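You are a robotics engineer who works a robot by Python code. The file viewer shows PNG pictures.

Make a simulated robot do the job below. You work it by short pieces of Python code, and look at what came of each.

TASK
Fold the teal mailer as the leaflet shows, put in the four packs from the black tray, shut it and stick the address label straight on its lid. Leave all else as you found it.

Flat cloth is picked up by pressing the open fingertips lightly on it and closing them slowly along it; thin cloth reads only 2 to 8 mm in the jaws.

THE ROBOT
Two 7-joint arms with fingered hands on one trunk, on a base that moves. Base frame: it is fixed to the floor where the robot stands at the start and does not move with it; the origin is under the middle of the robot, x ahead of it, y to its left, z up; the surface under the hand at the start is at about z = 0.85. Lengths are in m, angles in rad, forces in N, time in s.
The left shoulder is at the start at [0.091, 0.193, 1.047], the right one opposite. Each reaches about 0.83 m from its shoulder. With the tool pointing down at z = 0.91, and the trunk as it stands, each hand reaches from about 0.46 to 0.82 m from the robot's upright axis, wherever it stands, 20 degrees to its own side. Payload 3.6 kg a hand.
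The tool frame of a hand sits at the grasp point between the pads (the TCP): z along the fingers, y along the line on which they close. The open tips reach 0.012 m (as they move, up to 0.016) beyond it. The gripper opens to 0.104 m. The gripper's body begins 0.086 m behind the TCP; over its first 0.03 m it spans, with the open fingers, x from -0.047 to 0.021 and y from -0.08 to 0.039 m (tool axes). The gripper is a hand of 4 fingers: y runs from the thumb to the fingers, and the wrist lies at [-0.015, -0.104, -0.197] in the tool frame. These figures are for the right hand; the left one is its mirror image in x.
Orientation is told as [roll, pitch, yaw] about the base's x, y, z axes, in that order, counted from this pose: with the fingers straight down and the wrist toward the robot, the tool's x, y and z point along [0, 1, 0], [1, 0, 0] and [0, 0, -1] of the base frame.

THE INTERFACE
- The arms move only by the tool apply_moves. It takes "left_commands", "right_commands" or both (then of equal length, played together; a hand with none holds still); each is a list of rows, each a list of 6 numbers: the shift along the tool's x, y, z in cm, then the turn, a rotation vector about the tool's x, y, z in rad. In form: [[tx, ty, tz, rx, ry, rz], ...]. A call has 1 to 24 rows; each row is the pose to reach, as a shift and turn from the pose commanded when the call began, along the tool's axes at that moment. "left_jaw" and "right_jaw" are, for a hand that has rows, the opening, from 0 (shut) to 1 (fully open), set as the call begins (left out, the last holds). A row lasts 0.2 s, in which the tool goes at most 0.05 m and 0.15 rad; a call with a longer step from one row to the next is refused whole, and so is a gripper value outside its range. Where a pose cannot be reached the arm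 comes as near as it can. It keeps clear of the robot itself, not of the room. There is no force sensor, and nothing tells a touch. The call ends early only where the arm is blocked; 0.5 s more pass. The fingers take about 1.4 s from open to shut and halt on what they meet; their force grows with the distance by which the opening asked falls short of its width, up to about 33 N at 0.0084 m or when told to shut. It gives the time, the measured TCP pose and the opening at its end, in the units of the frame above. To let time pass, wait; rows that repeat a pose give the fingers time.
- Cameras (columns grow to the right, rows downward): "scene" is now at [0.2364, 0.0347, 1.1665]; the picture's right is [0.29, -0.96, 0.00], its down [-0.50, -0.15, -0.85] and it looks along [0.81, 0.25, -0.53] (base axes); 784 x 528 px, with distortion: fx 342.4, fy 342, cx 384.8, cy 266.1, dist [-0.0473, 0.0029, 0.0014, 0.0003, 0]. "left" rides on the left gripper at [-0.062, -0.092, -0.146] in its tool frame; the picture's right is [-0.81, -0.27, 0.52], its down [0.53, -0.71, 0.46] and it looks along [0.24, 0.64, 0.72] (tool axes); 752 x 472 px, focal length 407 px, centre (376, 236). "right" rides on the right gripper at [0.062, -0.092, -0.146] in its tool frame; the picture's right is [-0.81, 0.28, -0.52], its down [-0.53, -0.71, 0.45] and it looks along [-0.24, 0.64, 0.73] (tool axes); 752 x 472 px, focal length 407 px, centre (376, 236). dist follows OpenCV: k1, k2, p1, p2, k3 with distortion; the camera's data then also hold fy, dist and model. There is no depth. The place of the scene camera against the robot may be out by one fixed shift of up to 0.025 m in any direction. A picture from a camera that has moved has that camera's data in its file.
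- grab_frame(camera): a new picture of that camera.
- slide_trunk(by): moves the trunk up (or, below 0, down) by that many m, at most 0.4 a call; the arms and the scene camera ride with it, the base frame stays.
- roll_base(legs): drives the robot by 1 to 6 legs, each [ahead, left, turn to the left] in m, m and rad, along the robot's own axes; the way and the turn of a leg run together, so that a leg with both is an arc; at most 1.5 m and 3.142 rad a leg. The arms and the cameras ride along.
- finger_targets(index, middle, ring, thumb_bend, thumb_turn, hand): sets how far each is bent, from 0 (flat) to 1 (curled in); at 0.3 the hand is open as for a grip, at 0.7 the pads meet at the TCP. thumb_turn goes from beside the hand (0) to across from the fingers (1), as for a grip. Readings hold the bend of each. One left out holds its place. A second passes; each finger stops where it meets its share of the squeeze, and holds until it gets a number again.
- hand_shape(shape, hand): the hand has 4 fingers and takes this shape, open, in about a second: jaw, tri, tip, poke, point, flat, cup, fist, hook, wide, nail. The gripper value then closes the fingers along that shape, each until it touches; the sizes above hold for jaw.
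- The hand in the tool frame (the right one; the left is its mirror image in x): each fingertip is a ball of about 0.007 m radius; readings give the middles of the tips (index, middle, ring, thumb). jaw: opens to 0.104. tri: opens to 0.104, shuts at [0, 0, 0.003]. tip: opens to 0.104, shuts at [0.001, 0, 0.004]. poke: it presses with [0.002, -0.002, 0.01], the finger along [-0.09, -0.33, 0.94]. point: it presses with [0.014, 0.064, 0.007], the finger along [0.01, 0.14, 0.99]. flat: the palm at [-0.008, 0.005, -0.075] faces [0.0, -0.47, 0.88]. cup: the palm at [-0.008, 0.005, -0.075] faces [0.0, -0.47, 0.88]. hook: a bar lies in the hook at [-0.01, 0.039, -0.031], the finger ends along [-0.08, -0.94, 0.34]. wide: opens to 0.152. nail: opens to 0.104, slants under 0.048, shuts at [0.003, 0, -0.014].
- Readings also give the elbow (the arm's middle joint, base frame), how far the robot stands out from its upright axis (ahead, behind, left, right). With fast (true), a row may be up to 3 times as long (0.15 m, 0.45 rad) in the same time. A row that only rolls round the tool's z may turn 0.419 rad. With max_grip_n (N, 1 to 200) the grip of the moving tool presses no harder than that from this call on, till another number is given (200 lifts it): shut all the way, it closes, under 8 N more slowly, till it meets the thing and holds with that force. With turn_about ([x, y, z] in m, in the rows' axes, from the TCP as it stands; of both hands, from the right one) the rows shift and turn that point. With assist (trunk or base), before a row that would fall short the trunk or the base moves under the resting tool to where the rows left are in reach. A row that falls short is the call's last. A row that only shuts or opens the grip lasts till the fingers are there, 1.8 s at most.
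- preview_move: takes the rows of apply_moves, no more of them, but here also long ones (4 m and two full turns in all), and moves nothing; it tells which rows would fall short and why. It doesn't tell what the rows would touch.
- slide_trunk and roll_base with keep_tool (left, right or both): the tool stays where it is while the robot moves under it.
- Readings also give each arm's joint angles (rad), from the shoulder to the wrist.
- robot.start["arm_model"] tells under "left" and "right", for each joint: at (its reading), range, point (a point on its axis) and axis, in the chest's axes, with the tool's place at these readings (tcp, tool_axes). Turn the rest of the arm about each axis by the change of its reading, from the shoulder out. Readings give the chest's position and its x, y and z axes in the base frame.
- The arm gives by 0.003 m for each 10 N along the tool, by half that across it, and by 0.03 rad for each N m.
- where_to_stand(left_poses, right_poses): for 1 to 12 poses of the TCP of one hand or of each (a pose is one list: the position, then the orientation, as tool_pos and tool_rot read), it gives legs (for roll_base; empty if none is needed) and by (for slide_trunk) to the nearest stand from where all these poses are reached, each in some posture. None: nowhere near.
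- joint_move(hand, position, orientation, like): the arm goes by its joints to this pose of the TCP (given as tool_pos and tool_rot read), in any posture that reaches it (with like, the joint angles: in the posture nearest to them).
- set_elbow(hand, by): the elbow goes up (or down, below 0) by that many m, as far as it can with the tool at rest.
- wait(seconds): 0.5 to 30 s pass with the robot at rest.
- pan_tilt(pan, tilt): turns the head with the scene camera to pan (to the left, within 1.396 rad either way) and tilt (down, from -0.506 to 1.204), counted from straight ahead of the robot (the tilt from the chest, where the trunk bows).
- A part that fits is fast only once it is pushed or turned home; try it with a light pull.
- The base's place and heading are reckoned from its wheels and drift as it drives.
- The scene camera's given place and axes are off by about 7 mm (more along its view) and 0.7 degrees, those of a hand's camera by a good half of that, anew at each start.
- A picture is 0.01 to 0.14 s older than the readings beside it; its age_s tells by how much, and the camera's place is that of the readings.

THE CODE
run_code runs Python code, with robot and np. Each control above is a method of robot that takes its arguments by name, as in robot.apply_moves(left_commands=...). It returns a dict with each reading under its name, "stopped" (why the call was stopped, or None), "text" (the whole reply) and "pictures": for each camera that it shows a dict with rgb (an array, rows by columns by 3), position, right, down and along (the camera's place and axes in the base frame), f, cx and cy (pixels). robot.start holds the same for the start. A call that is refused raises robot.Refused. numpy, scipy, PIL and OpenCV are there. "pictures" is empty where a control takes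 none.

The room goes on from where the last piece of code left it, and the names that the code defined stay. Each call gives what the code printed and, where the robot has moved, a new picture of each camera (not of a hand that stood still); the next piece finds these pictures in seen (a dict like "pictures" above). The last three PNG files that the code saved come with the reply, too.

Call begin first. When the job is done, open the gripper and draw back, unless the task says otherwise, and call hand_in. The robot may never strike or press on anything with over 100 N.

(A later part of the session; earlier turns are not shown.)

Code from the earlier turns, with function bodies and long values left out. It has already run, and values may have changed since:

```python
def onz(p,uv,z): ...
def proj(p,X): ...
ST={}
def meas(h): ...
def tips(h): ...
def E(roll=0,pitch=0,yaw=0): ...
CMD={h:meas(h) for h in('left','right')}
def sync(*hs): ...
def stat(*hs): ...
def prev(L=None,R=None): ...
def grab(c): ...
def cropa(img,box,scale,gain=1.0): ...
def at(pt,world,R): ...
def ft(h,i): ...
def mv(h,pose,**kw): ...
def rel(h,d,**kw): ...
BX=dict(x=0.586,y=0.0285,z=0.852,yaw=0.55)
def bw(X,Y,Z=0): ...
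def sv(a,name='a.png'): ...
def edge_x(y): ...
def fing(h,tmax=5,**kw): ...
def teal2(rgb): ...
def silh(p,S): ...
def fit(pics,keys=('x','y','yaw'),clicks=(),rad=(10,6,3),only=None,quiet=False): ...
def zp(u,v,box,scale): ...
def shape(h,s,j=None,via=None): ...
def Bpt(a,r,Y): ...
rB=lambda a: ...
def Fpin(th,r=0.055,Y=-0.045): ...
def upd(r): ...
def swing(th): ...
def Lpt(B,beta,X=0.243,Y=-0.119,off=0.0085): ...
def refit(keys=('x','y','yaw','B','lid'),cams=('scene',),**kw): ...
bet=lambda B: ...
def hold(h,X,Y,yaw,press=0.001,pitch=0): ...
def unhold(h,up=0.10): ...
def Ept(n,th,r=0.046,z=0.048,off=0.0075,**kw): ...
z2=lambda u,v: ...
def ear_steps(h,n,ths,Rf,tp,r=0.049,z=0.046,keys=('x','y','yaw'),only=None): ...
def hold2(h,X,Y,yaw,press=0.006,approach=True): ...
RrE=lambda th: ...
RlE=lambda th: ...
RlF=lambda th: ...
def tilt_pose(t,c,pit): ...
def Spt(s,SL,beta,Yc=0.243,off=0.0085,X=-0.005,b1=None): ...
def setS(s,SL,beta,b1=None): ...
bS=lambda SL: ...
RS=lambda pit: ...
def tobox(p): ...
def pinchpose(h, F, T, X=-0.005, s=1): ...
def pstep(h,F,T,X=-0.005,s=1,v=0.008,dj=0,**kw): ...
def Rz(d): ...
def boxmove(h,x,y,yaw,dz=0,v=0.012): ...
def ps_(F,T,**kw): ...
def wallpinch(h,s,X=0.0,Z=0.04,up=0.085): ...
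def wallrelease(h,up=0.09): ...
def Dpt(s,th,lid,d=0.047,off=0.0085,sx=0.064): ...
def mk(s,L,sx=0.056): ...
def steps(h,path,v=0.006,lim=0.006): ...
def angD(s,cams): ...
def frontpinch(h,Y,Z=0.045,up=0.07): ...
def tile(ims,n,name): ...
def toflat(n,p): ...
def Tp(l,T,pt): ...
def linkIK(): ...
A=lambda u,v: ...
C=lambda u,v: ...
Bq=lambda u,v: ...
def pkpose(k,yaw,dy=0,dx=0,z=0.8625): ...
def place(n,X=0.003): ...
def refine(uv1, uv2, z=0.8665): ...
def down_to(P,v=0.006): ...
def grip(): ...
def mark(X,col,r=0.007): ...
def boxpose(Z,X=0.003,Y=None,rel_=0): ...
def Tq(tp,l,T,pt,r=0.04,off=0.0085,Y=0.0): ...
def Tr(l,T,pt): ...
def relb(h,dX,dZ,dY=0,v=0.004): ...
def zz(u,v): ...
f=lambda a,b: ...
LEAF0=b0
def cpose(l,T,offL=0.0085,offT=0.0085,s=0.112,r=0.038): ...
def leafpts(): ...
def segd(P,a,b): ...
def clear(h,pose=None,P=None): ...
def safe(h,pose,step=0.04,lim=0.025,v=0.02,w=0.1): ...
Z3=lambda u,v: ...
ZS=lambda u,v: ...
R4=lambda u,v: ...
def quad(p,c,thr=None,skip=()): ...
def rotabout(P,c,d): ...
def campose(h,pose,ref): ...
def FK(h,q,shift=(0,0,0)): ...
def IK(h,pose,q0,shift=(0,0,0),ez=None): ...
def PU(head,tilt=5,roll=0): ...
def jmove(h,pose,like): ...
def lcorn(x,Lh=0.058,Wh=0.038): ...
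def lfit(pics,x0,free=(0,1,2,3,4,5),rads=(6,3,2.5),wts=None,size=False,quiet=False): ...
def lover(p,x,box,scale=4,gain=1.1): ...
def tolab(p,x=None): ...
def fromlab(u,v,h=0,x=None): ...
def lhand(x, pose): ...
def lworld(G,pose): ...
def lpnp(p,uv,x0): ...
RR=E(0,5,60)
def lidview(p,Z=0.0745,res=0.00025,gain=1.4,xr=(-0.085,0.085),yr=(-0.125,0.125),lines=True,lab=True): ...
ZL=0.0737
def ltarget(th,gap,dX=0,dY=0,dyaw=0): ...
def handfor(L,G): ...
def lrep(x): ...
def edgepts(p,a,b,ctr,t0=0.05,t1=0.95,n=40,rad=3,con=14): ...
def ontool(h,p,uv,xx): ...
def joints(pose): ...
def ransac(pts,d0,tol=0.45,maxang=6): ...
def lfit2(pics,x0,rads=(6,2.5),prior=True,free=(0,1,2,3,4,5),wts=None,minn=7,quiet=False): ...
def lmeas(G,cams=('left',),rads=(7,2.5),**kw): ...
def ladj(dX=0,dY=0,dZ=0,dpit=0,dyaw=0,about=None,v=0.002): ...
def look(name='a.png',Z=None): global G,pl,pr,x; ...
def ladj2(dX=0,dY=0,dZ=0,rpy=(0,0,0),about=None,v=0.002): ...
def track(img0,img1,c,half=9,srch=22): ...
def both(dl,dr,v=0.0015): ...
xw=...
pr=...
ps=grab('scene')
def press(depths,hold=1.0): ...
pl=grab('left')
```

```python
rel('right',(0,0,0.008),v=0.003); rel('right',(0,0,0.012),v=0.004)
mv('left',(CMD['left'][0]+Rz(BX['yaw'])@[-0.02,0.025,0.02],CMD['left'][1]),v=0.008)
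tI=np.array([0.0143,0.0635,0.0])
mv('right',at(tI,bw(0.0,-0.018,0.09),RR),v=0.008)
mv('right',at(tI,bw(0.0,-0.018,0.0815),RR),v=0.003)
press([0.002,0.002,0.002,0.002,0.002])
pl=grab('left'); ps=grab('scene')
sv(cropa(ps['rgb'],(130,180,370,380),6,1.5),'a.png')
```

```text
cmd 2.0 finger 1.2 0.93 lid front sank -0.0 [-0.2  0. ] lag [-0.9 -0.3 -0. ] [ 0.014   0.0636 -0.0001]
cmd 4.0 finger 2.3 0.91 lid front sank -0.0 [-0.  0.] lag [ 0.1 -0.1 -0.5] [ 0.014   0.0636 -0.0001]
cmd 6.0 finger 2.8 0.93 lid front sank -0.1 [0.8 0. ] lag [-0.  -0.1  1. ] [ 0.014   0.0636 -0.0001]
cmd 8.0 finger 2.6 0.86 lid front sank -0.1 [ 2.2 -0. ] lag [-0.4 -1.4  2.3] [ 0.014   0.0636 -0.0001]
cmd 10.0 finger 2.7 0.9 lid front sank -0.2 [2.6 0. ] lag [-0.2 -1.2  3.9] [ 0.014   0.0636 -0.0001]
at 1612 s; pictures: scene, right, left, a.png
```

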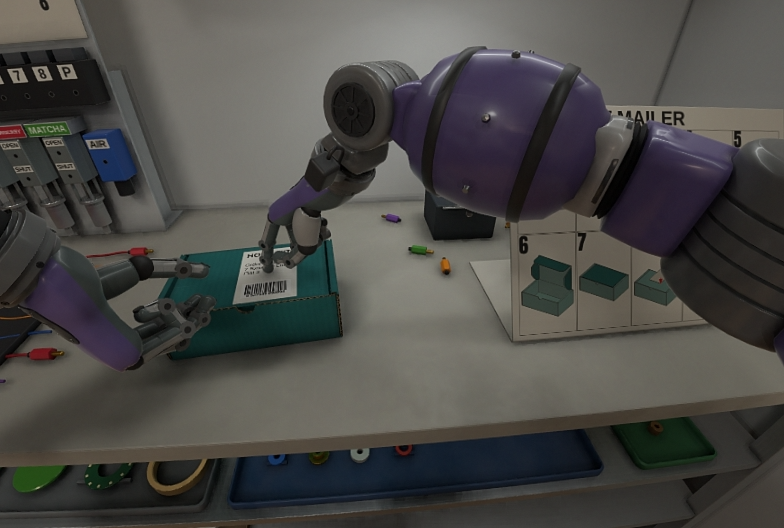

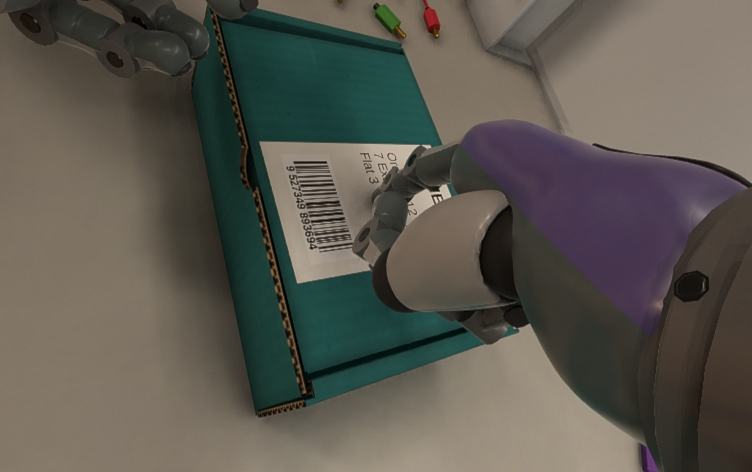

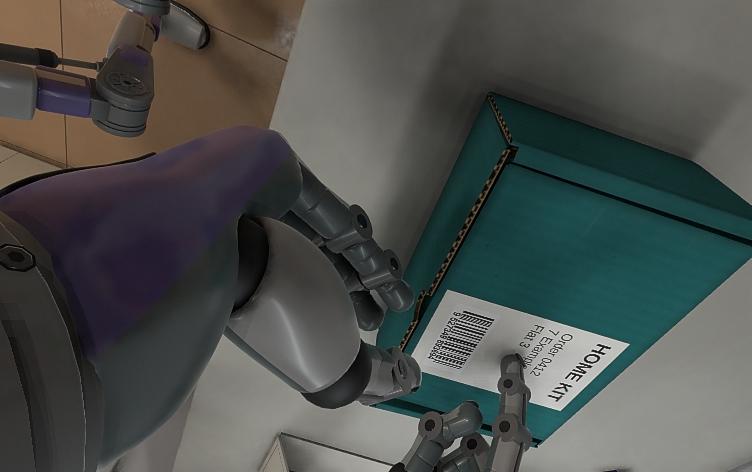

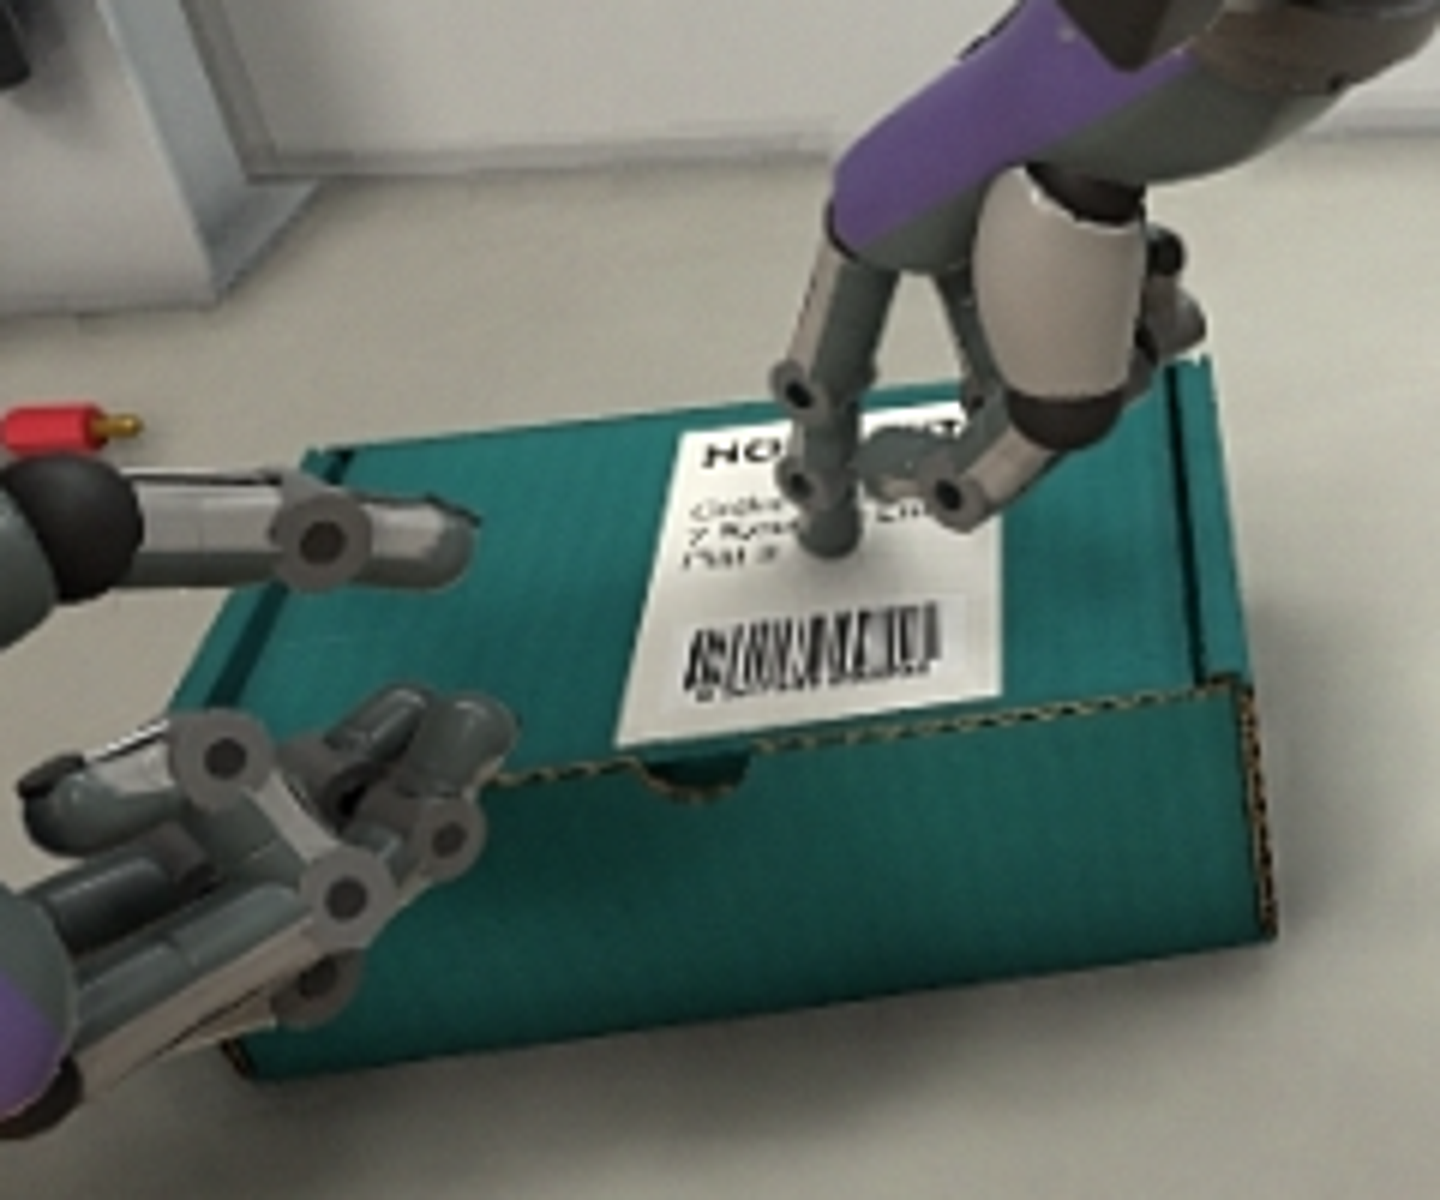

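```python
pB=grab('left')
def cmp(pa,pb):
    for n,c in dict(barcode=(470,340),home=(600,362),labcorner=(447,292),labfar=(627,345),notch=(424,297),boxcorner=(511,149),boxfoot=(490,95),backedge=(690,307),gap=(640,203)).items():
        s,q=track(pa['rgb'],pb['rgb'],np.array(c),half=11,srch=8); print(n,s.round(1),round(q,2),end=' | ')
    print()
mv('right',(CMD['right'][0]+Rz(BX['yaw'])@[-0.001,0,-0.003],CMD['right'][1]),v=0.0015); upd(robot.wait(seconds=1))
print('lag',((meas('right')[0]-CMD['right'][0])*1000).round(1))
pC=grab('left'); cmp(pB,pC)
rel('right',(0,0,0.010),v=0.003); rel('right',(0,0,0.012),v=0.004)
pD=grab('left'); cmp(pB,pD)
pr=grab('right')
tile([lidview(pD,Z=0.0725,gain=1.1),lidview(pr,Z=0.0725,gain=1.2)],1,'a.png')
```

```text
lag [1.6 0.2 6.9]
barcode [ 1.2 -0. ] 0.96 | home [ 0.4 -0.2] 0.92 | labcorner [0.5 0.1] 0.98 | labfar [ 0.2 -0.1] 0.98 | notch [0.4 0.3] 0.87 | boxcorner [ 0.7 -0.3] 0.91 | boxfoot [ 0.5 -0.1] 0.85 | backedge [ 8. -7.] 1.0 | gap [ 1.3 -0.1] 0.99 | 
barcode [-2.3  0. ] 0.94 | home [-0.8  0.7] 0.92 | labcorner [-1.1  0.2] 0.99 | labfar [-1.   0.8] 0.99 | notch [-1.   0.1] 0.94 | boxcorner [-1.3  0. ] 0.91 | boxfoot [-1.   0.1] 0.98 | backedge [-6.  5.] 1.0 | gap [-2.1  0. ] 1.0 |
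at 1616 s; pictures: scene, right, a.png
```

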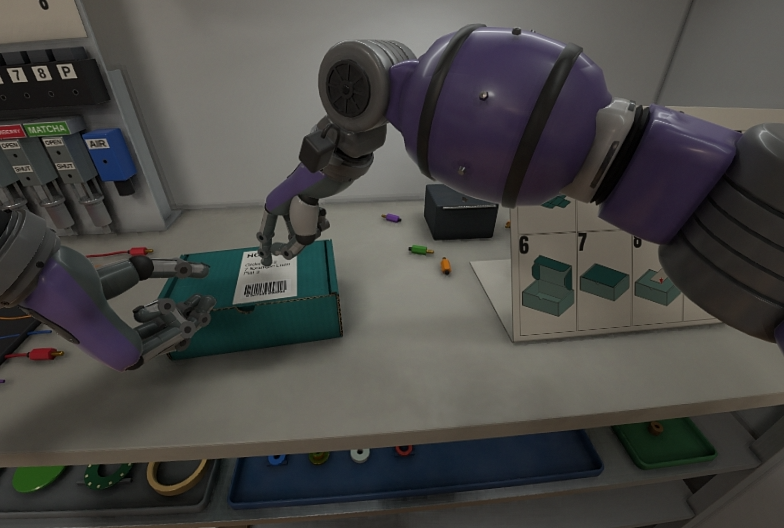

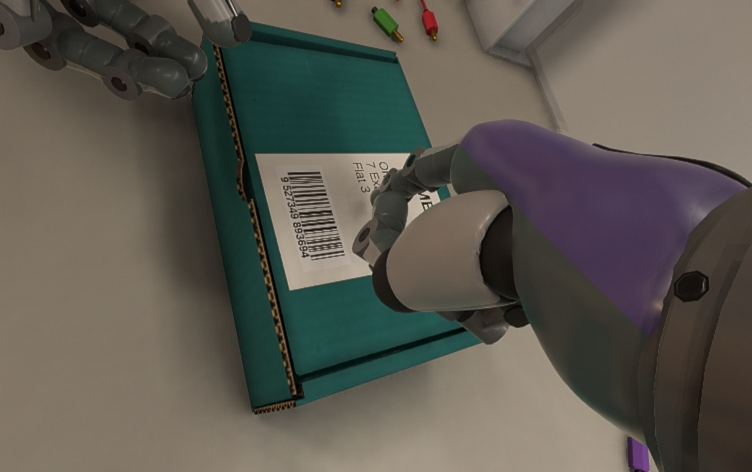

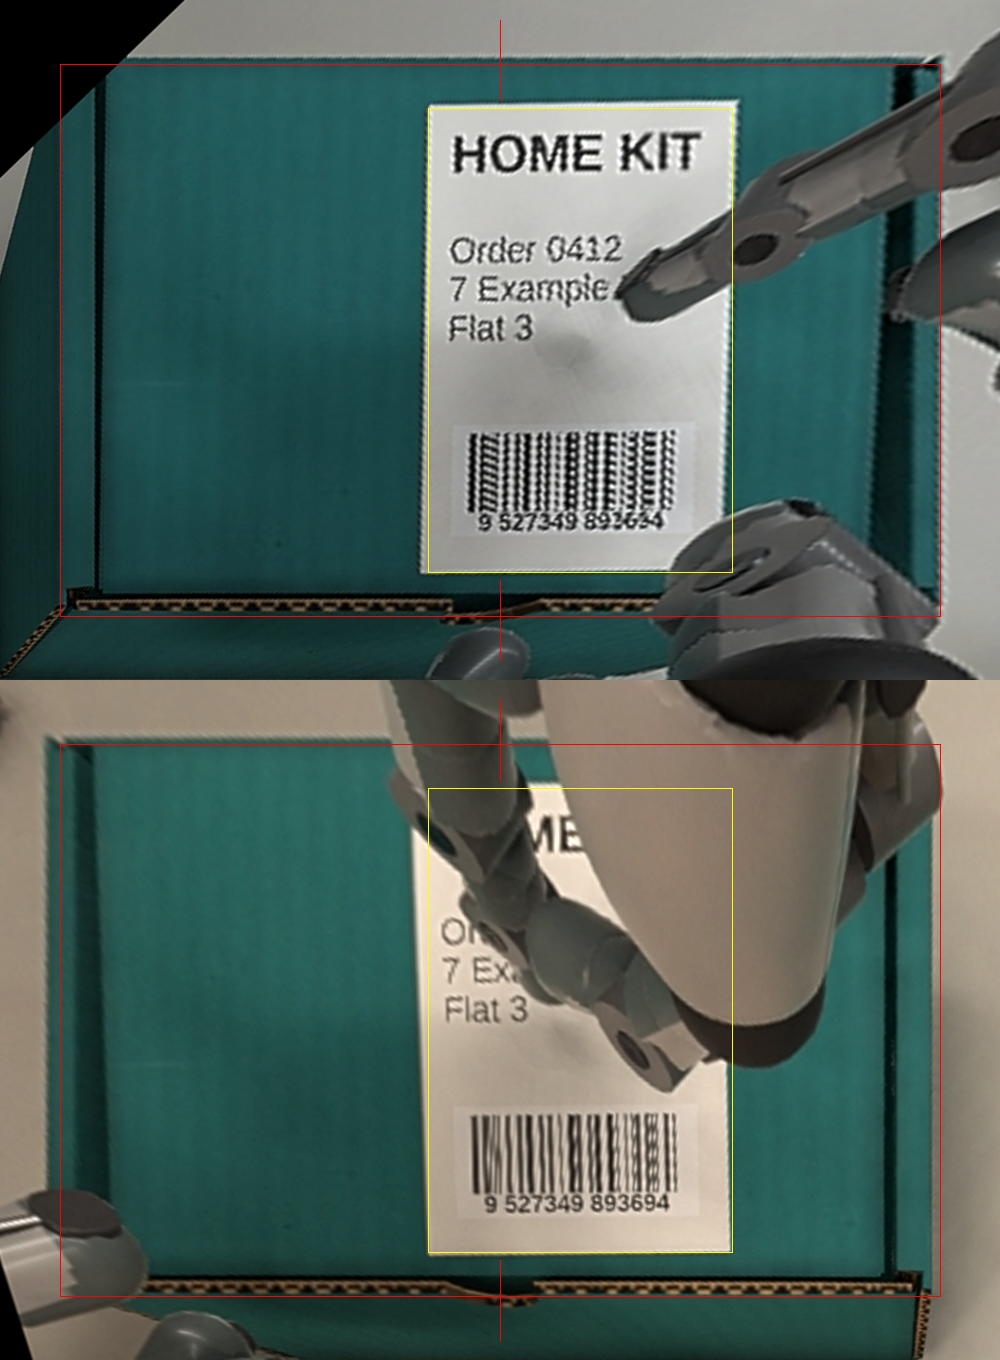

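```python
def presspt(X,Y,depth=0.008):
    zc=0.0777+X*0.035
    mv('right',at(tI,bw(X,Y,0.092),RR),v=0.012)
    mv('right',at(tI,bw(X,Y,zc+0.001),RR),v=0.004)
    mv('right',at(tI,bw(X,Y,zc-depth),RR),v=0.002); upd(robot.wait(seconds=1))
    print((X,Y),'lag',((meas('right')[0]-CMD['right'][0])*1000).round(1),'tip',(tobox(tips('right')[0])*1000).round(1))
    mv('right',at(tI,bw(X,Y,zc+0.002),RR),v=0.003)
    mv('right',at(tI,bw(X,Y,0.092),RR),v=0.008)
for X,Y in [(-0.03,-0.018),(-0.042,0.006),(-0.042,-0.043),(0.0,-0.043),(0.042,-0.043),(0.042,0.007),(0.0,0.007)]:
    presspt(X,Y)
pE=grab('left'); cmp(pD,pE)
pr=grab('right')
tile([lidview(pE,Z=0.0725,gain=1.1),lidview(pr,Z=0.0725,gain=1.2)],1,'a.png')
```

```text
(-0.03, -0.018) lag [1.4 1.4 4.6] tip [[-27.9 -17.5  76.4]]
(-0.042, 0.006) lag [ 0.1 -0.1  5.8] tip [[-41.4   5.6  75.6]]
(-0.042, -0.043) lag [0.5 0.4 5.5] tip [[-41.3 -43.2  76.1]]
(0.0, -0.043) lag [-0.5  0.   5. ] tip [[ -0.1 -43.6  77.4]]
(0.042, -0.043) lag [ 0.2 -1.3  4.3] tip [[ 42.5 -44.9  77.1]]
(0.042, 0.007) lag [-0.6  0.7  5.2] tip [[41.7  7.5 79.1]]
(0.0, 0.007) lag [ 1.7 -0.2  6.7] tip [[ 2.7  5.6 78.4]]
barcode [-1.7 -0. ] 0.92 | home [0.7 1. ] 0.98 | labcorner [0.3 0.4] 0.98 | labfar [0.7 0.9] 0.99 | notch [0.1 0.3] 0.94 | boxcorner [0. 0.] 0.99 | boxfoot [0.4 0.4] 0.84 | backedge [ 3. -1.] 1.0 | gap [8.  2.9] 0.99 |
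at 1663 s; pictures: scene, right, a.png
```

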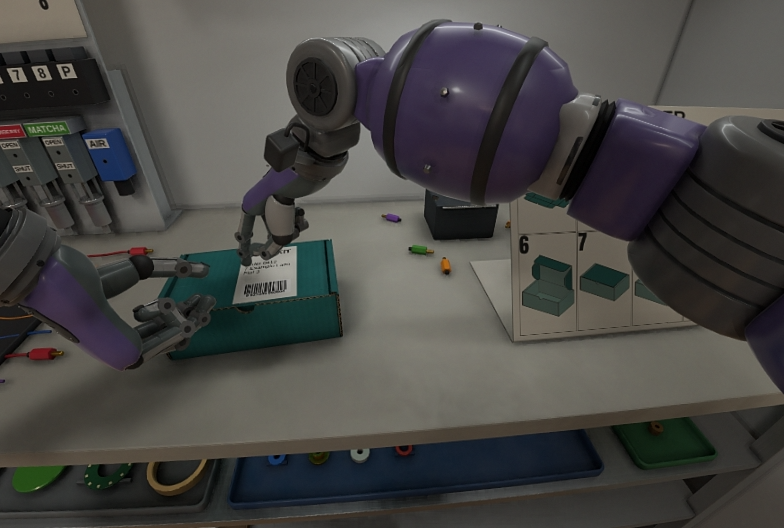

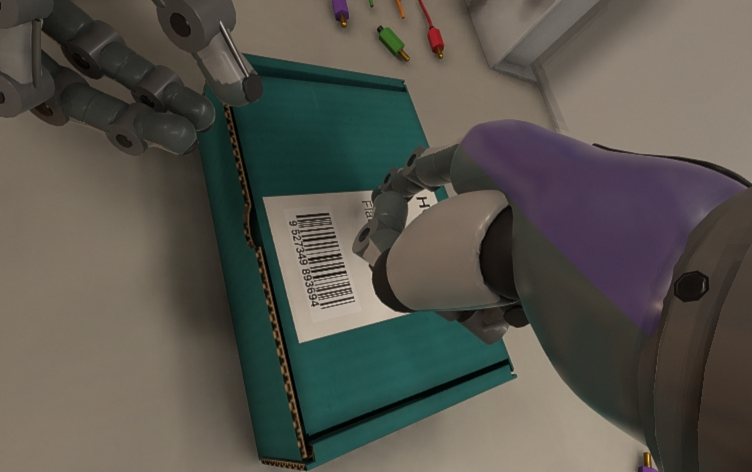

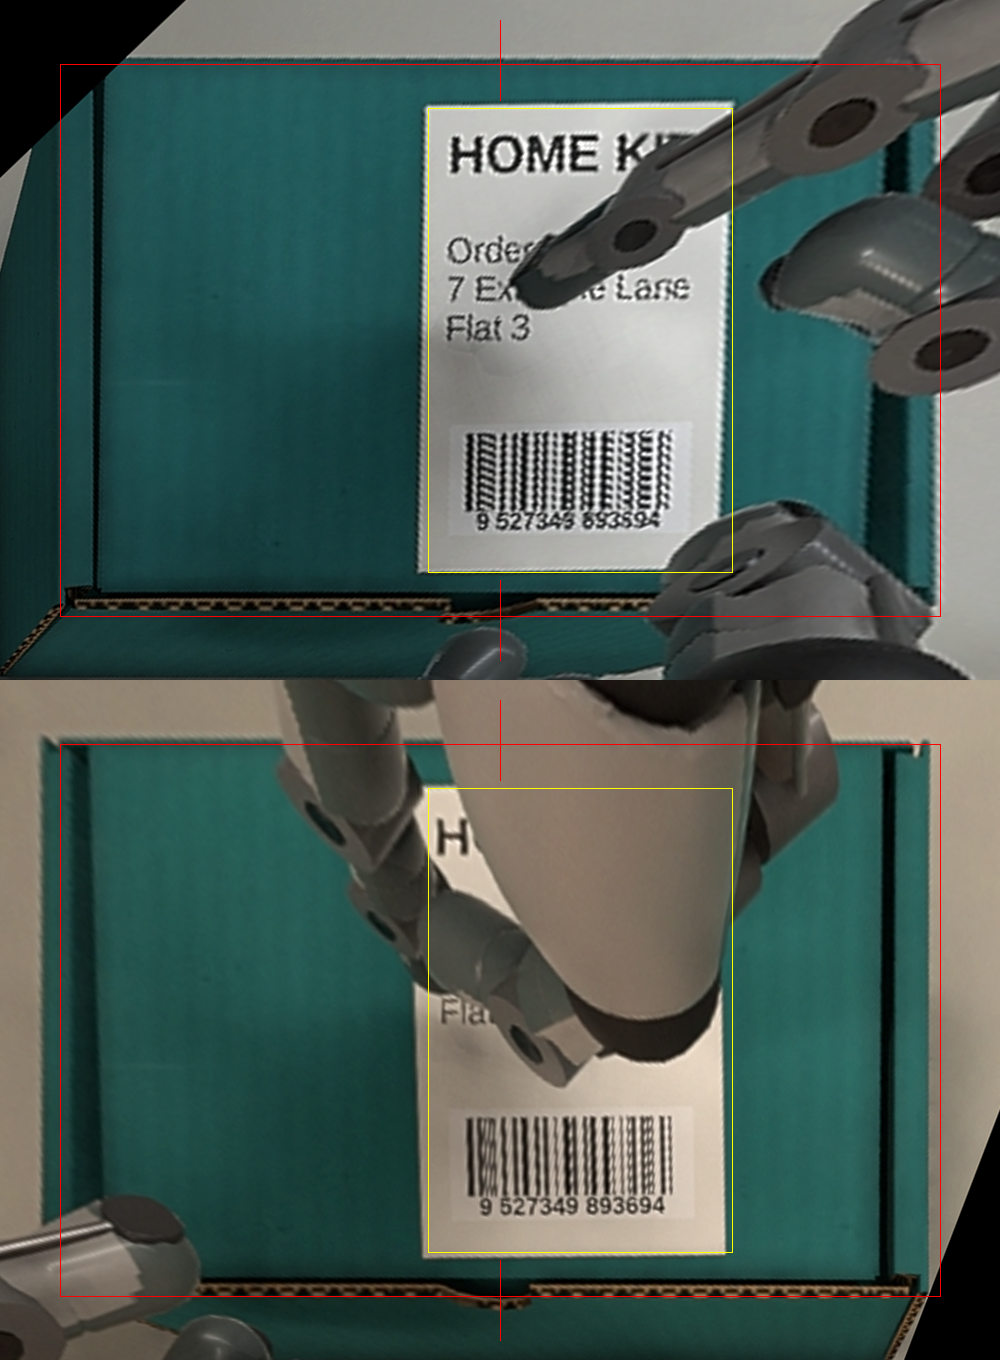

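```python
def cmp2(pa,pb):
    out={}
    for n,c in dict(labcorner=(447,292),labfar=(627,345),notch=(424,297),boxcorner=(511,149),boxfoot=(490,95)).items():
        s,q=track(pa['rgb'],pb['rgb'],np.array(c),half=11,srch=10); print(n,s.round(1),round(q,2),end=' | ')
    print()
X,Y=-0.025,-0.03; zc=0.0777+X*0.035
mv('right',at(tI,bw(X,Y,0.092),RR),v=0.012)
mv('right',at(tI,bw(X,Y,zc-0.003),RR),v=0.003)
pF=grab('left'); print('lag',((meas('right')[0]-CMD['right'][0])*1000).round(1))
dip=tips('right')[0]+meas('right')[1]@[0.008,0.0,-0.016]; cD=proj(pF,dip)[0]
for k in range(3):
    mv('right',(CMD['right'][0]+Rz(BX['yaw'])@[0,0.002,0],CMD['right'][1]),v=0.001)
    p=grab('left'); cmp2(pF,p); print('   finger',track(pF['rgb'],p['rgb'],cD,half=8,srch=16)[0].round(1),'lag',((meas('right')[0]-CMD['right'][0])*1000).round(1),ft('right',0))
rel('right',(0,0,0.015),v=0.004)
p=grab('left'); cmp2(pE,p)
```

```text
lag [1.7 0.3 2. ]
labcorner [-0.   0.1] 0.99 | labfar [0.  0.2] 0.99 | notch [0.  0.1] 0.98 | boxcorner [0.  0.2] 0.98 | boxfoot [0.  0.1] 0.98 | 
   finger [ 1.7 -0.3] lag [ 1.3 -0.8  2. ] [ 0.0125  0.0623 -0.0002]
labcorner [-0. -0.] 1.0 | labfar [0.  0.1] 1.0 | notch [-0. -0.] 0.99 | boxcorner [-0.  -0.1] 0.99 | boxfoot [-0.  -0.1] 0.99 | 
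   finger [ 3.5 -2. ] lag [ 0.4 -0.1  0.9] [ 0.0125  0.0623 -0.0002]
labcorner [-0.1  0. ] 0.99 | labfar [-0.1  0.3] 0.98 | notch [-0.1  0. ] 0.95 | boxcorner [-0.1  0.1] 0.95 | boxfoot [-0.1  0.1] 0.95 | 
   finger [ 4.1 -4.1] lag [1.5 0.9 2.5] [0.014  0.0626 0.0002]
labcorner [0. 0.] 1.0 | labfar [-0.1  0. ] 1.0 | notch [-0.  0.] 0.99 | boxcorner [-0.  0.] 0.99 | boxfoot [-0.  0.] 0.99 |
at 1669 s; pictures: scene, right
```

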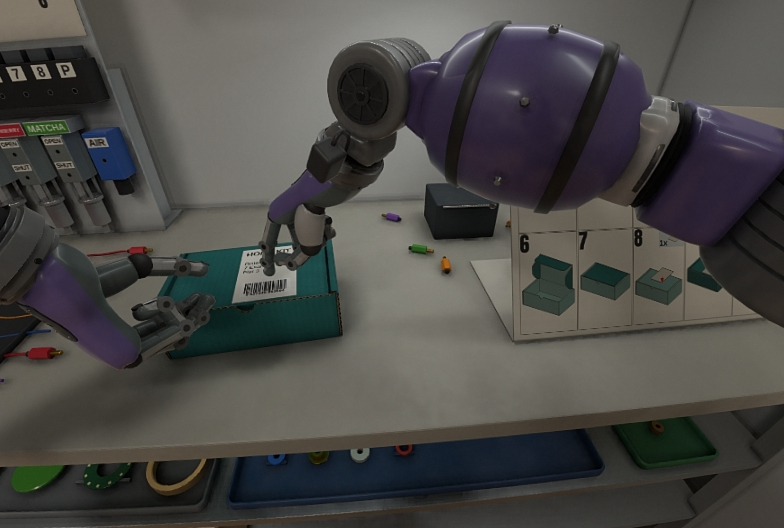

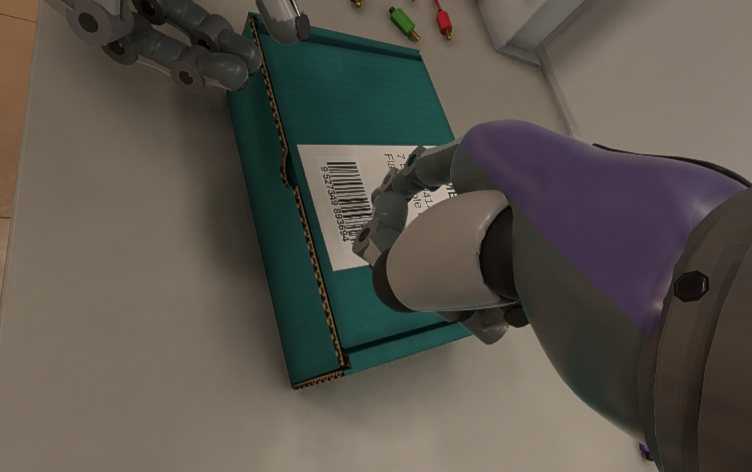

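```python
X,Y=0.035,0.029; zc=0.0772+X*0.035
mv('right',at(tI,bw(X,Y,0.092),RR),v=0.012)
mv('right',at(tI,bw(X,Y,zc-0.0025),RR),v=0.003)
pF=grab('left'); print('lag',((meas('right')[0]-CMD['right'][0])*1000).round(1),(tobox(tips('right')[0])*1000).round(1))
def cmp3(pa,pb):
    o={}
    for n,c in dict(labcorner=(447,292),labfarR=(561,409),notch=(424,297),boxcorner=(511,149),boxfoot=(490,95)).items():
        s,q=track(pa['rgb'],pb['rgb'],np.array(c),half=9,srch=10); o[n]=s; print(n,s.round(1),round(q,2),end=' | ')
    print(); return o
for k in range(5):
    mv('right',(CMD['right'][0]+Rz(BX['yaw'])@[0,-0.003,0],CMD['right'][1]),v=0.0015)
    p=grab('left'); o=cmp3(pF,p); print('   tip',(tobox(tips('right')[0])*1000).round(1),'lag',((meas('right')[0]-CMD['right'][0])*1000).round(1))
    if np.linalg.norm(o['labcorner']-o['notch'])>1.2: print('label moves'); break
rel('right',(0,0,0.015),v=0.004)
mv('right',at(tI,bw(-0.01,-0.10,0.13),RR),v=0.015)
p=grab('left'); cmp2(pE,p)
sv(lidview(p,Z=0.0725,gain=1.1),'a.png')
```

```text
lag [ 1.2 -1.8  2.7] [[36.1 25.4 79.4]]
labcorner [-0.5  0. ] 0.97 | labfarR [-3.5  0.2] 0.95 | notch [-0.4 -0.2] 0.85 | boxcorner [-0.9  0.8] 0.95 | boxfoot [-0.8  0.7] 0.82 | 
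   tip [[36.  26.  78.9]] lag [ 0.5 -0.6  1.6]
labcorner [-0.5  0.1] 0.97 | labfarR [-6.1  3.1] 0.98 | notch [-0.4 -0.2] 0.85 | boxcorner [-0.9  0.8] 0.95 | boxfoot [-0.8  0.6] 0.83 | 
   tip [[35.9 24.7 79.3]] lag [0.3 1.  1.9]
labcorner [-0.3  0. ] 0.98 | labfarR [-8.   6.3] 0.95 | notch [-0.3 -0.1] 0.9 | boxcorner [-0.8  0.7] 0.9 | boxfoot [-0.4  0.3] 0.8 | 
   tip [[37.1 20.9 78.8]] lag [0.7 1.8 2.2]
labcorner [-0.3  0.2] 0.98 | labfarR [-10.   8.] 0.96 | notch [-0.2  0. ] 0.9 | boxcorner [-0.8  1. ] 0.94 | boxfoot [-0.6  0.8] 0.81 | 
   tip [[36.6 19.  77.5]] lag [0.6 2.5 0.1]
labcorner [-3.8  4.7] 0.97 | labfarR [-9.3 10. ] 0.77 | notch [-3.5  3.7] 0.8 | boxcorner [-2.9  8.4] 0.91 | boxfoot [-2.   7.1] 0.96 | 
   tip [[33.7 13.2 79.4]] lag [-0.7  0.4  2.3]
labcorner [-8.1  8.4] 0.97 | labfar [-10.   7.] 0.61 | notch [-7.9  8.1] 0.77 | boxcorner [-7.9 10. ] 0.27 | boxfoot [-6.1  9.5] 0.66 |
at 1680 s; pictures: scene, right, a.png
```

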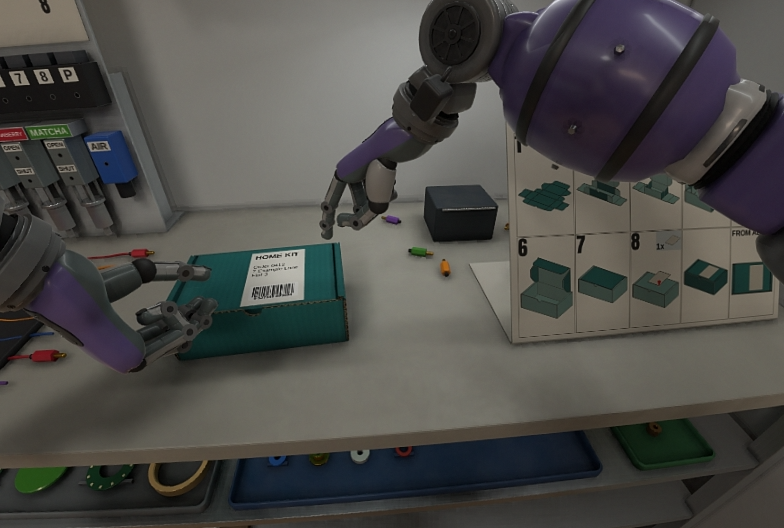

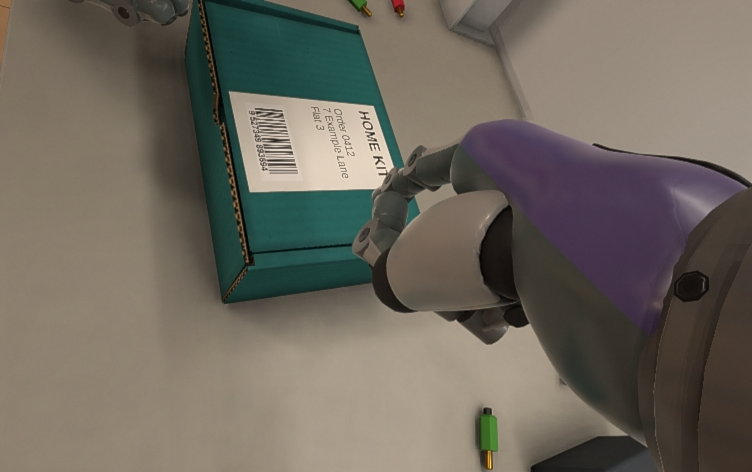

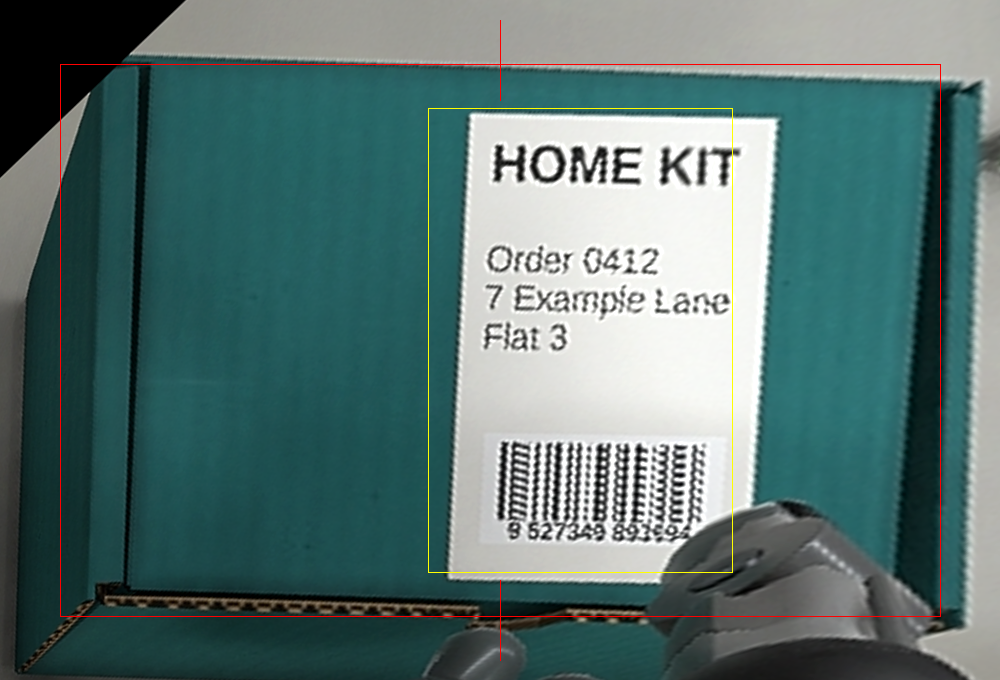

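```python
ok=safe('right',(np.array([0.55,-0.15,1.03]),E(0,0,50))) and safe('right',(np.array([0.46,-0.30,1.03]),E(0,0,35))) and safe('right',(np.array([0.40,-0.50,1.0]),E(0,0,20)))
mv('left',(CMD['left'][0]+np.array([0.0,0.06,0.08]),CMD['left'][1]),v=0.015)
BX.update(x=BX['x']+0.001,y=BX['y']-0.009,yaw=BX['yaw']-1.6)
ps=refit(('x','y','yaw'),cams=('scene','left'),rad=(6,3))[0]
print(LEAF0)
sv(cropa(ps['rgb'],(420,80,784,380),4.5,1.4),'a.png')
stat()
```

```text
right {'fore': np.float64(0.182), 'hand': np.float64(0.119), 'fing': np.float64(0.111), 'cam': np.float64(0.259)} elbow [ 0.358 -0.472  1.123] [ 2.35  0.68 -1.29  1.77  1.63 -1.29  0.27]
right {'fore': np.float64(0.288), 'hand': np.float64(0.178), 'fing': np.float64(0.151), 'cam': np.float64(0.335)} elbow [ 0.227 -0.582  1.102] [ 2.33  1.23 -1.16  2.18  1.71 -1.39  0.4 ]
right {'fore': np.float64(0.348), 'hand': np.float64(0.229), 'fing': np.float64(0.201), 'cam': np.float64(0.378)} elbow [ 0.048 -0.607  1.076] [ 2.19  1.83 -1.14  2.11  1.83 -1.31 -0.03]
fit {'x': 0.6363, 'y': 0.0634, 'yaw': 8.1} n 580 med px 1.06
[array([ 0.548 , -0.2705,  0.851 ]), array([ 0.7349, -0.2404,  0.851 ]), array([ 0.5708, -0.4228,  0.851 ])]
left pos [0.5323 0.1488 1.0473] rpy [ 26.7  65.9 177.8] err mm [ 0.4  2.2 -0.2] deg 0.2 gap 0.0189 bend [0.7, 0.7, 1.0, 0.57, 1.0] q [2.154, 1.323, -1.026, 2.028, -1.328, 1.47, 0.354]
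right pos [ 0.3992 -0.4997  0.998 ] rpy [ 0.2 -0.3 19.9] err mm [-0.8  0.3 -2. ] deg 0.4 gap 0.0 bend [0.29, 1.0, 1.0, 0.98, 0.87] q [2.196, 1.833, -1.138, 2.107, 1.834, -1.314, -0.031]
at 1694 s; pictures: scene, right, left, a.png
```

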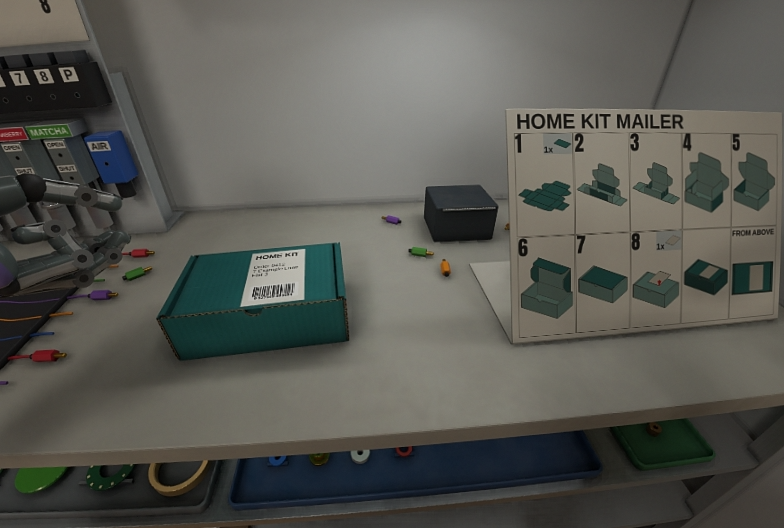

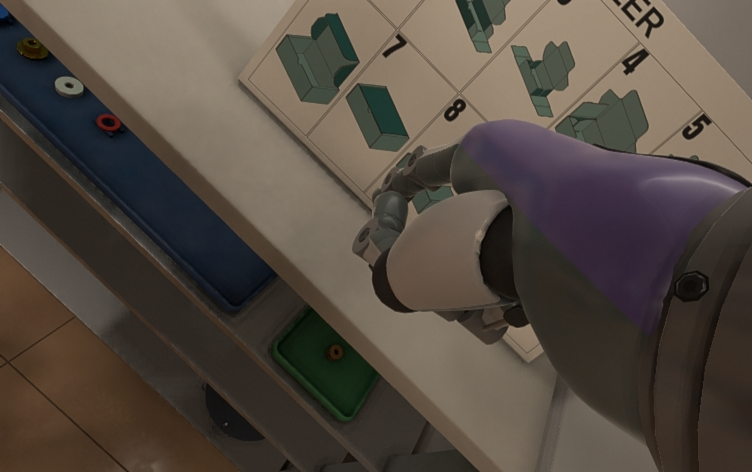

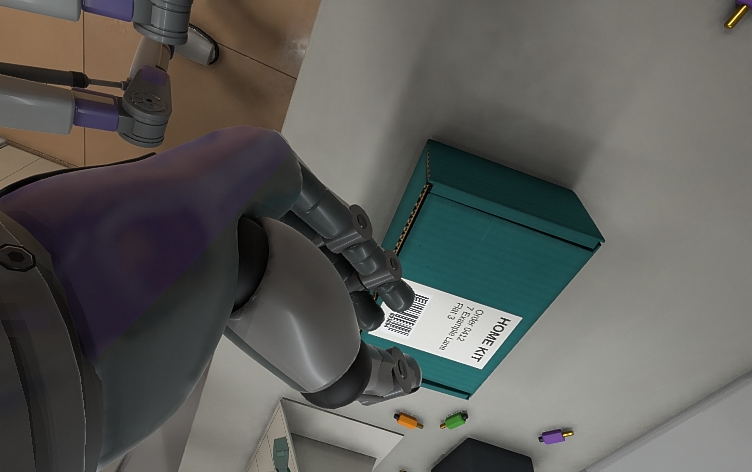

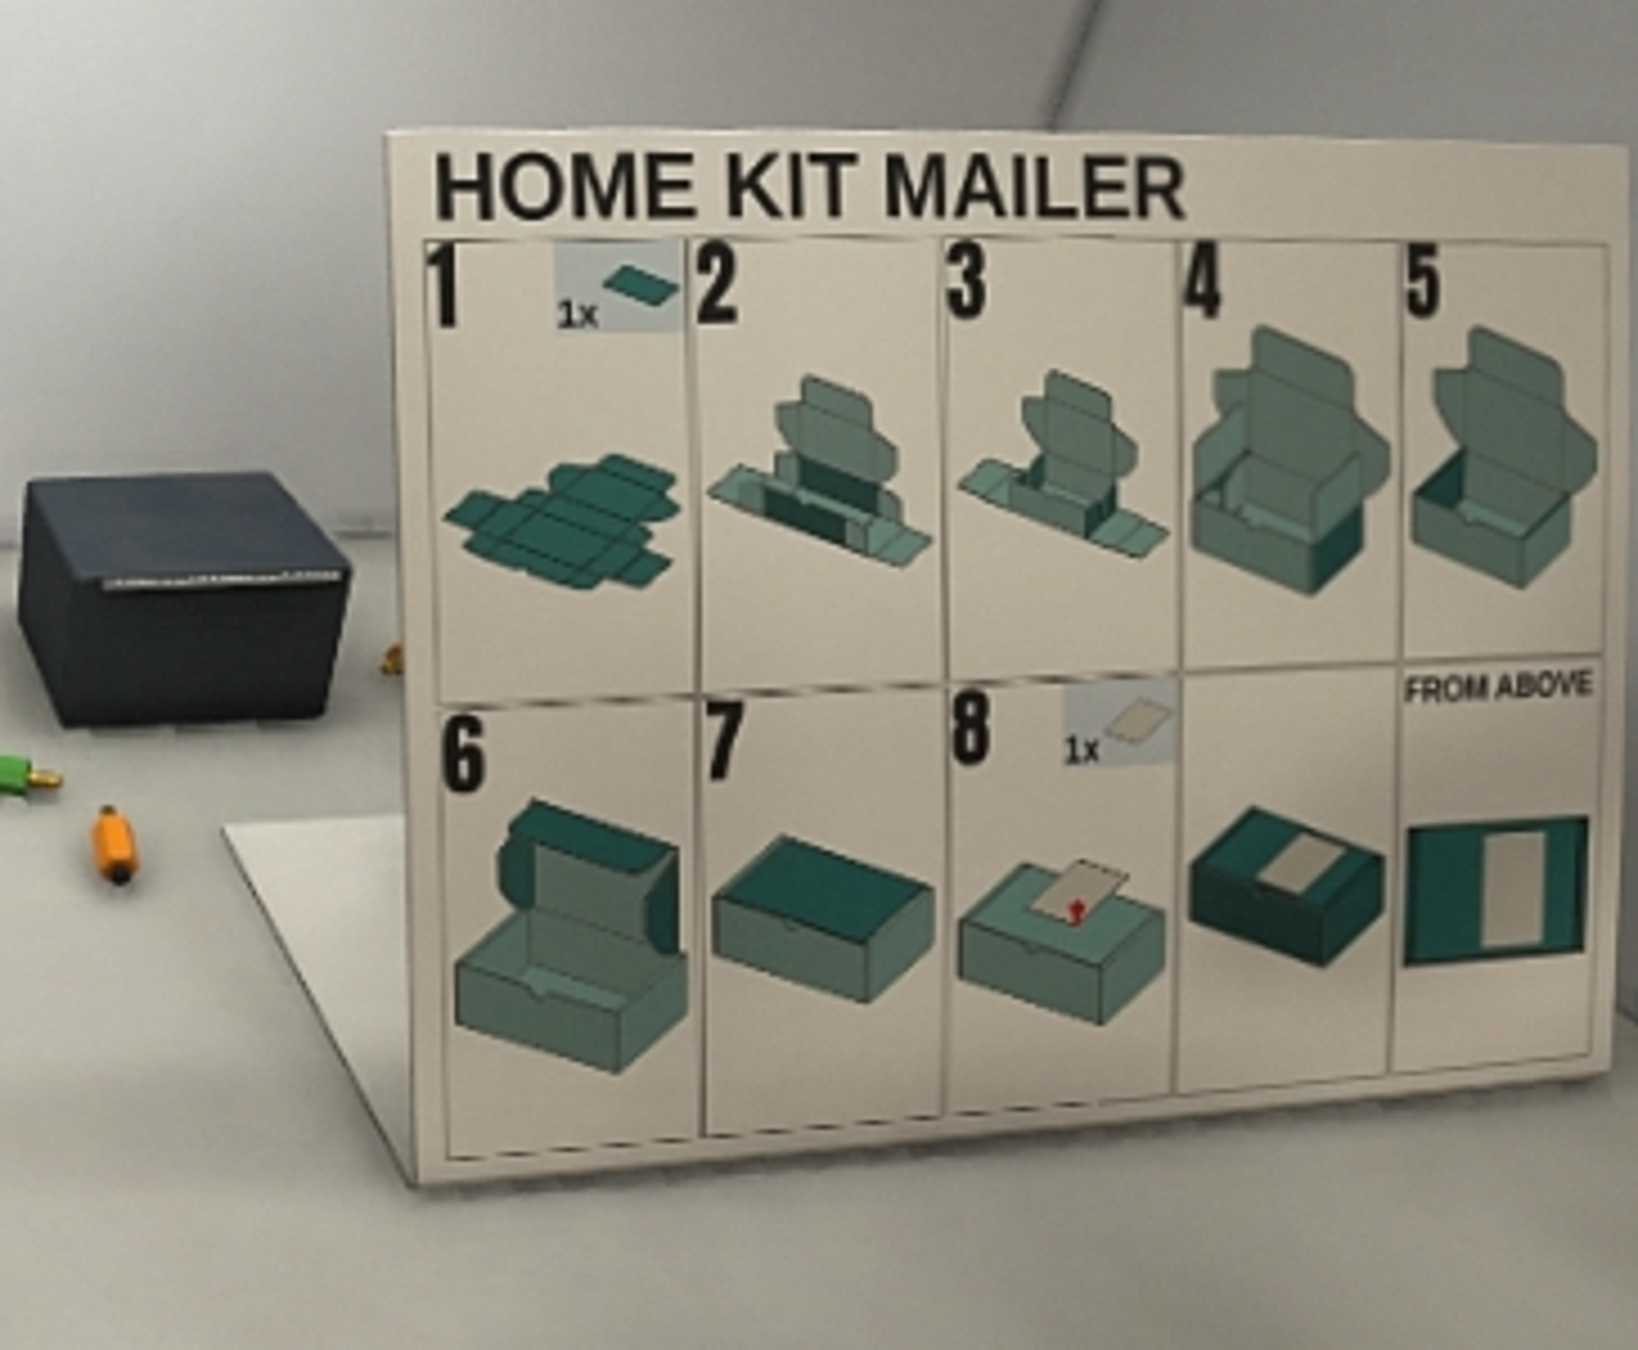

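```python
a=onz(ps,[[420+416/4.5-0.5,80+1187/4.5-0.5]],0.851); b=onz(ps,[[420+1610/4.5-0.5,80+1070/4.5-0.5]],0.851); f=onz(ps,[[420+222/4.5-0.5,80+826/4.5-0.5]],0.853)
print(a,b,f,np.degrees(np.arctan2(*(b-a)[[1,0]])))
mv('left',(np.array([0.55,0.10,1.06]),PU(-35,10)),v=0.015,w=0.06)
shape('left','point'); fing('left',thumb_bend=0.15,thumb_turn=0.0); sync('left')
tL=ft('left',0); RH=PU(-68,8)
Q=[at(tL,p,RH) for p in([0.60,-0.20,1.0],[0.622,-0.245,0.885],[0.622,-0.288,0.882],[0.575,-0.288,0.882])]
prev(L=Q)
q=np.array(ST['left_joint angles'])
for P in Q:
    q,e,an,pts=IK('left',P,q,ez=1.06); print(q.round(2),round(e,4),'elbow',pts[3].round(3),'wrist',pts[5].round(3),'cam',(P[0]+P[1]@[-0.062,-0.092,-0.146]).round(3),(P[0]+np.array(ST['left_fingertips'])@P[1].T).round(3).tolist())
```

```text
[ 0.5746 -0.2714  0.851 ] [ 0.6113 -0.6961  0.851 ] [ 0.7628 -0.2541  0.853 ] -85.05701966562029
left point [0.29, 1.0, 1.0, 0.98, 0.87] [[-0.014, 0.0612, -0.0002], [0.0092, -0.0073, -0.0576], [0.0257, -0.0104, -0.0635], [-0.0179, 0.0303, -0.0269]]
left [0.29, 1.0, 1.0, 0.21, 0.7] [[-0.014, 0.0612, -0.0002], [0.0092, -0.0073, -0.0576], [0.0257, -0.0104, -0.0635], [-0.047, -0.072, -0.0123]]
every row is in reach
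left fingertips at the last pose, as now bent (base frame): [[0.541, -0.076, 0.881], [0.512, -0.033, 0.957], [0.496, -0.029, 0.961], [0.575, -0.079, 1.015]]
[ 2.1   0.4  -1.07  1.69 -1.65  1.26  0.08] 0.0 elbow [0.405 0.185 1.06 ] wrist [ 0.509 -0.051  1.191] cam [ 0.598 -0.068  1.172] [[0.6, -0.2, 1.0], [0.561, -0.165, 1.076], [0.543, -0.166, 1.08], [0.633, -0.194, 1.134]]
[ 2.14  0.35 -1.5   1.59 -1.66  0.85  0.08] 0.0 elbow [0.411 0.167 1.06 ] wrist [ 0.531 -0.096  1.076] cam [ 0.62  -0.113  1.057] [[0.622, -0.245, 0.885], [0.583, -0.21, 0.961], [0.565, -0.211, 0.965], [0.655, -0.239, 1.019]]
[ 2.14  0.22 -1.51  1.49 -1.69  0.84  0.12] 0.0 elbow [0.418 0.127 1.06 ] wrist [ 0.531 -0.139  1.073] cam [ 0.62  -0.156  1.054] [[0.622, -0.288, 0.882], [0.583, -0.253, 0.958], [0.565, -0.254, 0.962], [0.655, -0.282, 1.016]]
[ 2.14  0.27 -1.52  1.7  -1.83  0.86  0.33] 0.0 elbow [0.416 0.142 1.06 ] wrist [ 0.484 -0.139  1.073] cam [ 0.573 -0.156  1.054] [[0.575, -0.288, 0.882], [0.536, -0.253, 0.958], [0.518, -0.254, 0.962], [0.608, -0.282, 1.016]]
at 1704 s; pictures: scene, left
```

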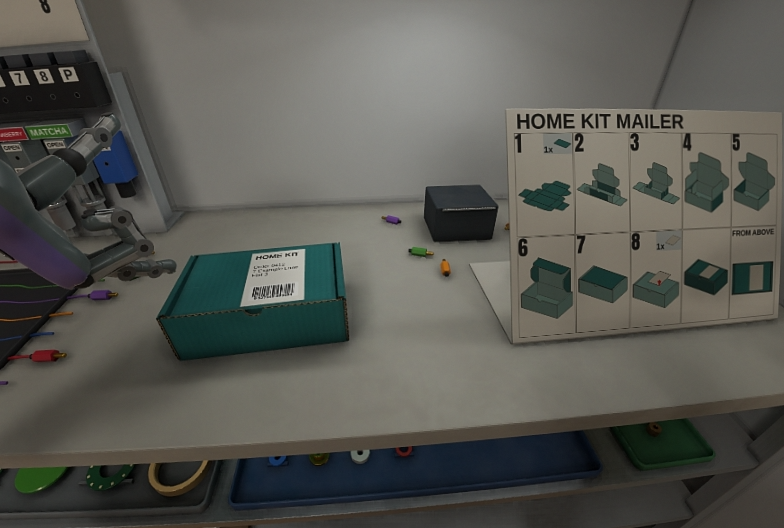

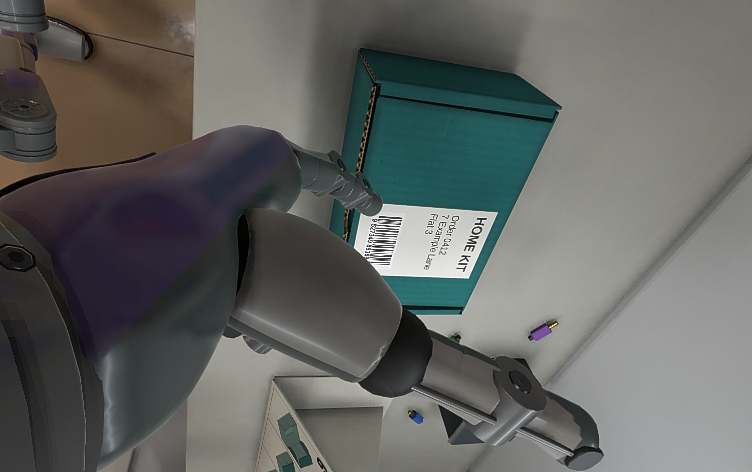

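```python
fing('left',thumb_bend=0.15,thumb_turn=0.0); upd(robot.wait(seconds=1)); print(ST['left_bend'],ST['left_fingertips'])
for P in Q: print((P[0]+np.array(ST['left_fingertips'])@P[1].T).round(3).tolist())
```

```text
left [0.29, 1.0, 1.0, 0.18, 0.51] [[-0.014, 0.0612, -0.0002], [0.0092, -0.0073, -0.0576], [0.0257, -0.0104, -0.0635], [-0.0749, -0.0667, -0.0289]]
[0.29, 1.0, 1.0, 0.16, 0.5] [[-0.014, 0.0612, -0.0002], [0.0092, -0.0073, -0.0576], [0.0257, -0.0104, -0.0635], [-0.0767, -0.0648, -0.031]]
[[0.6, -0.2, 1.0], [0.561, -0.165, 1.076], [0.543, -0.166, 1.08], [0.653, -0.164, 1.129]]
[[0.622, -0.245, 0.885], [0.583, -0.21, 0.961], [0.565, -0.211, 0.965], [0.675, -0.209, 1.014]]
[[0.622, -0.288, 0.882], [0.583, -0.253, 0.958], [0.565, -0.254, 0.962], [0.675, -0.252, 1.011]]
[[0.575, -0.288, 0.882], [0.536, -0.253, 0.958], [0.518, -0.254, 0.962], [0.628, -0.252, 1.011]]
at 1710 s; pictures: scene, left
```

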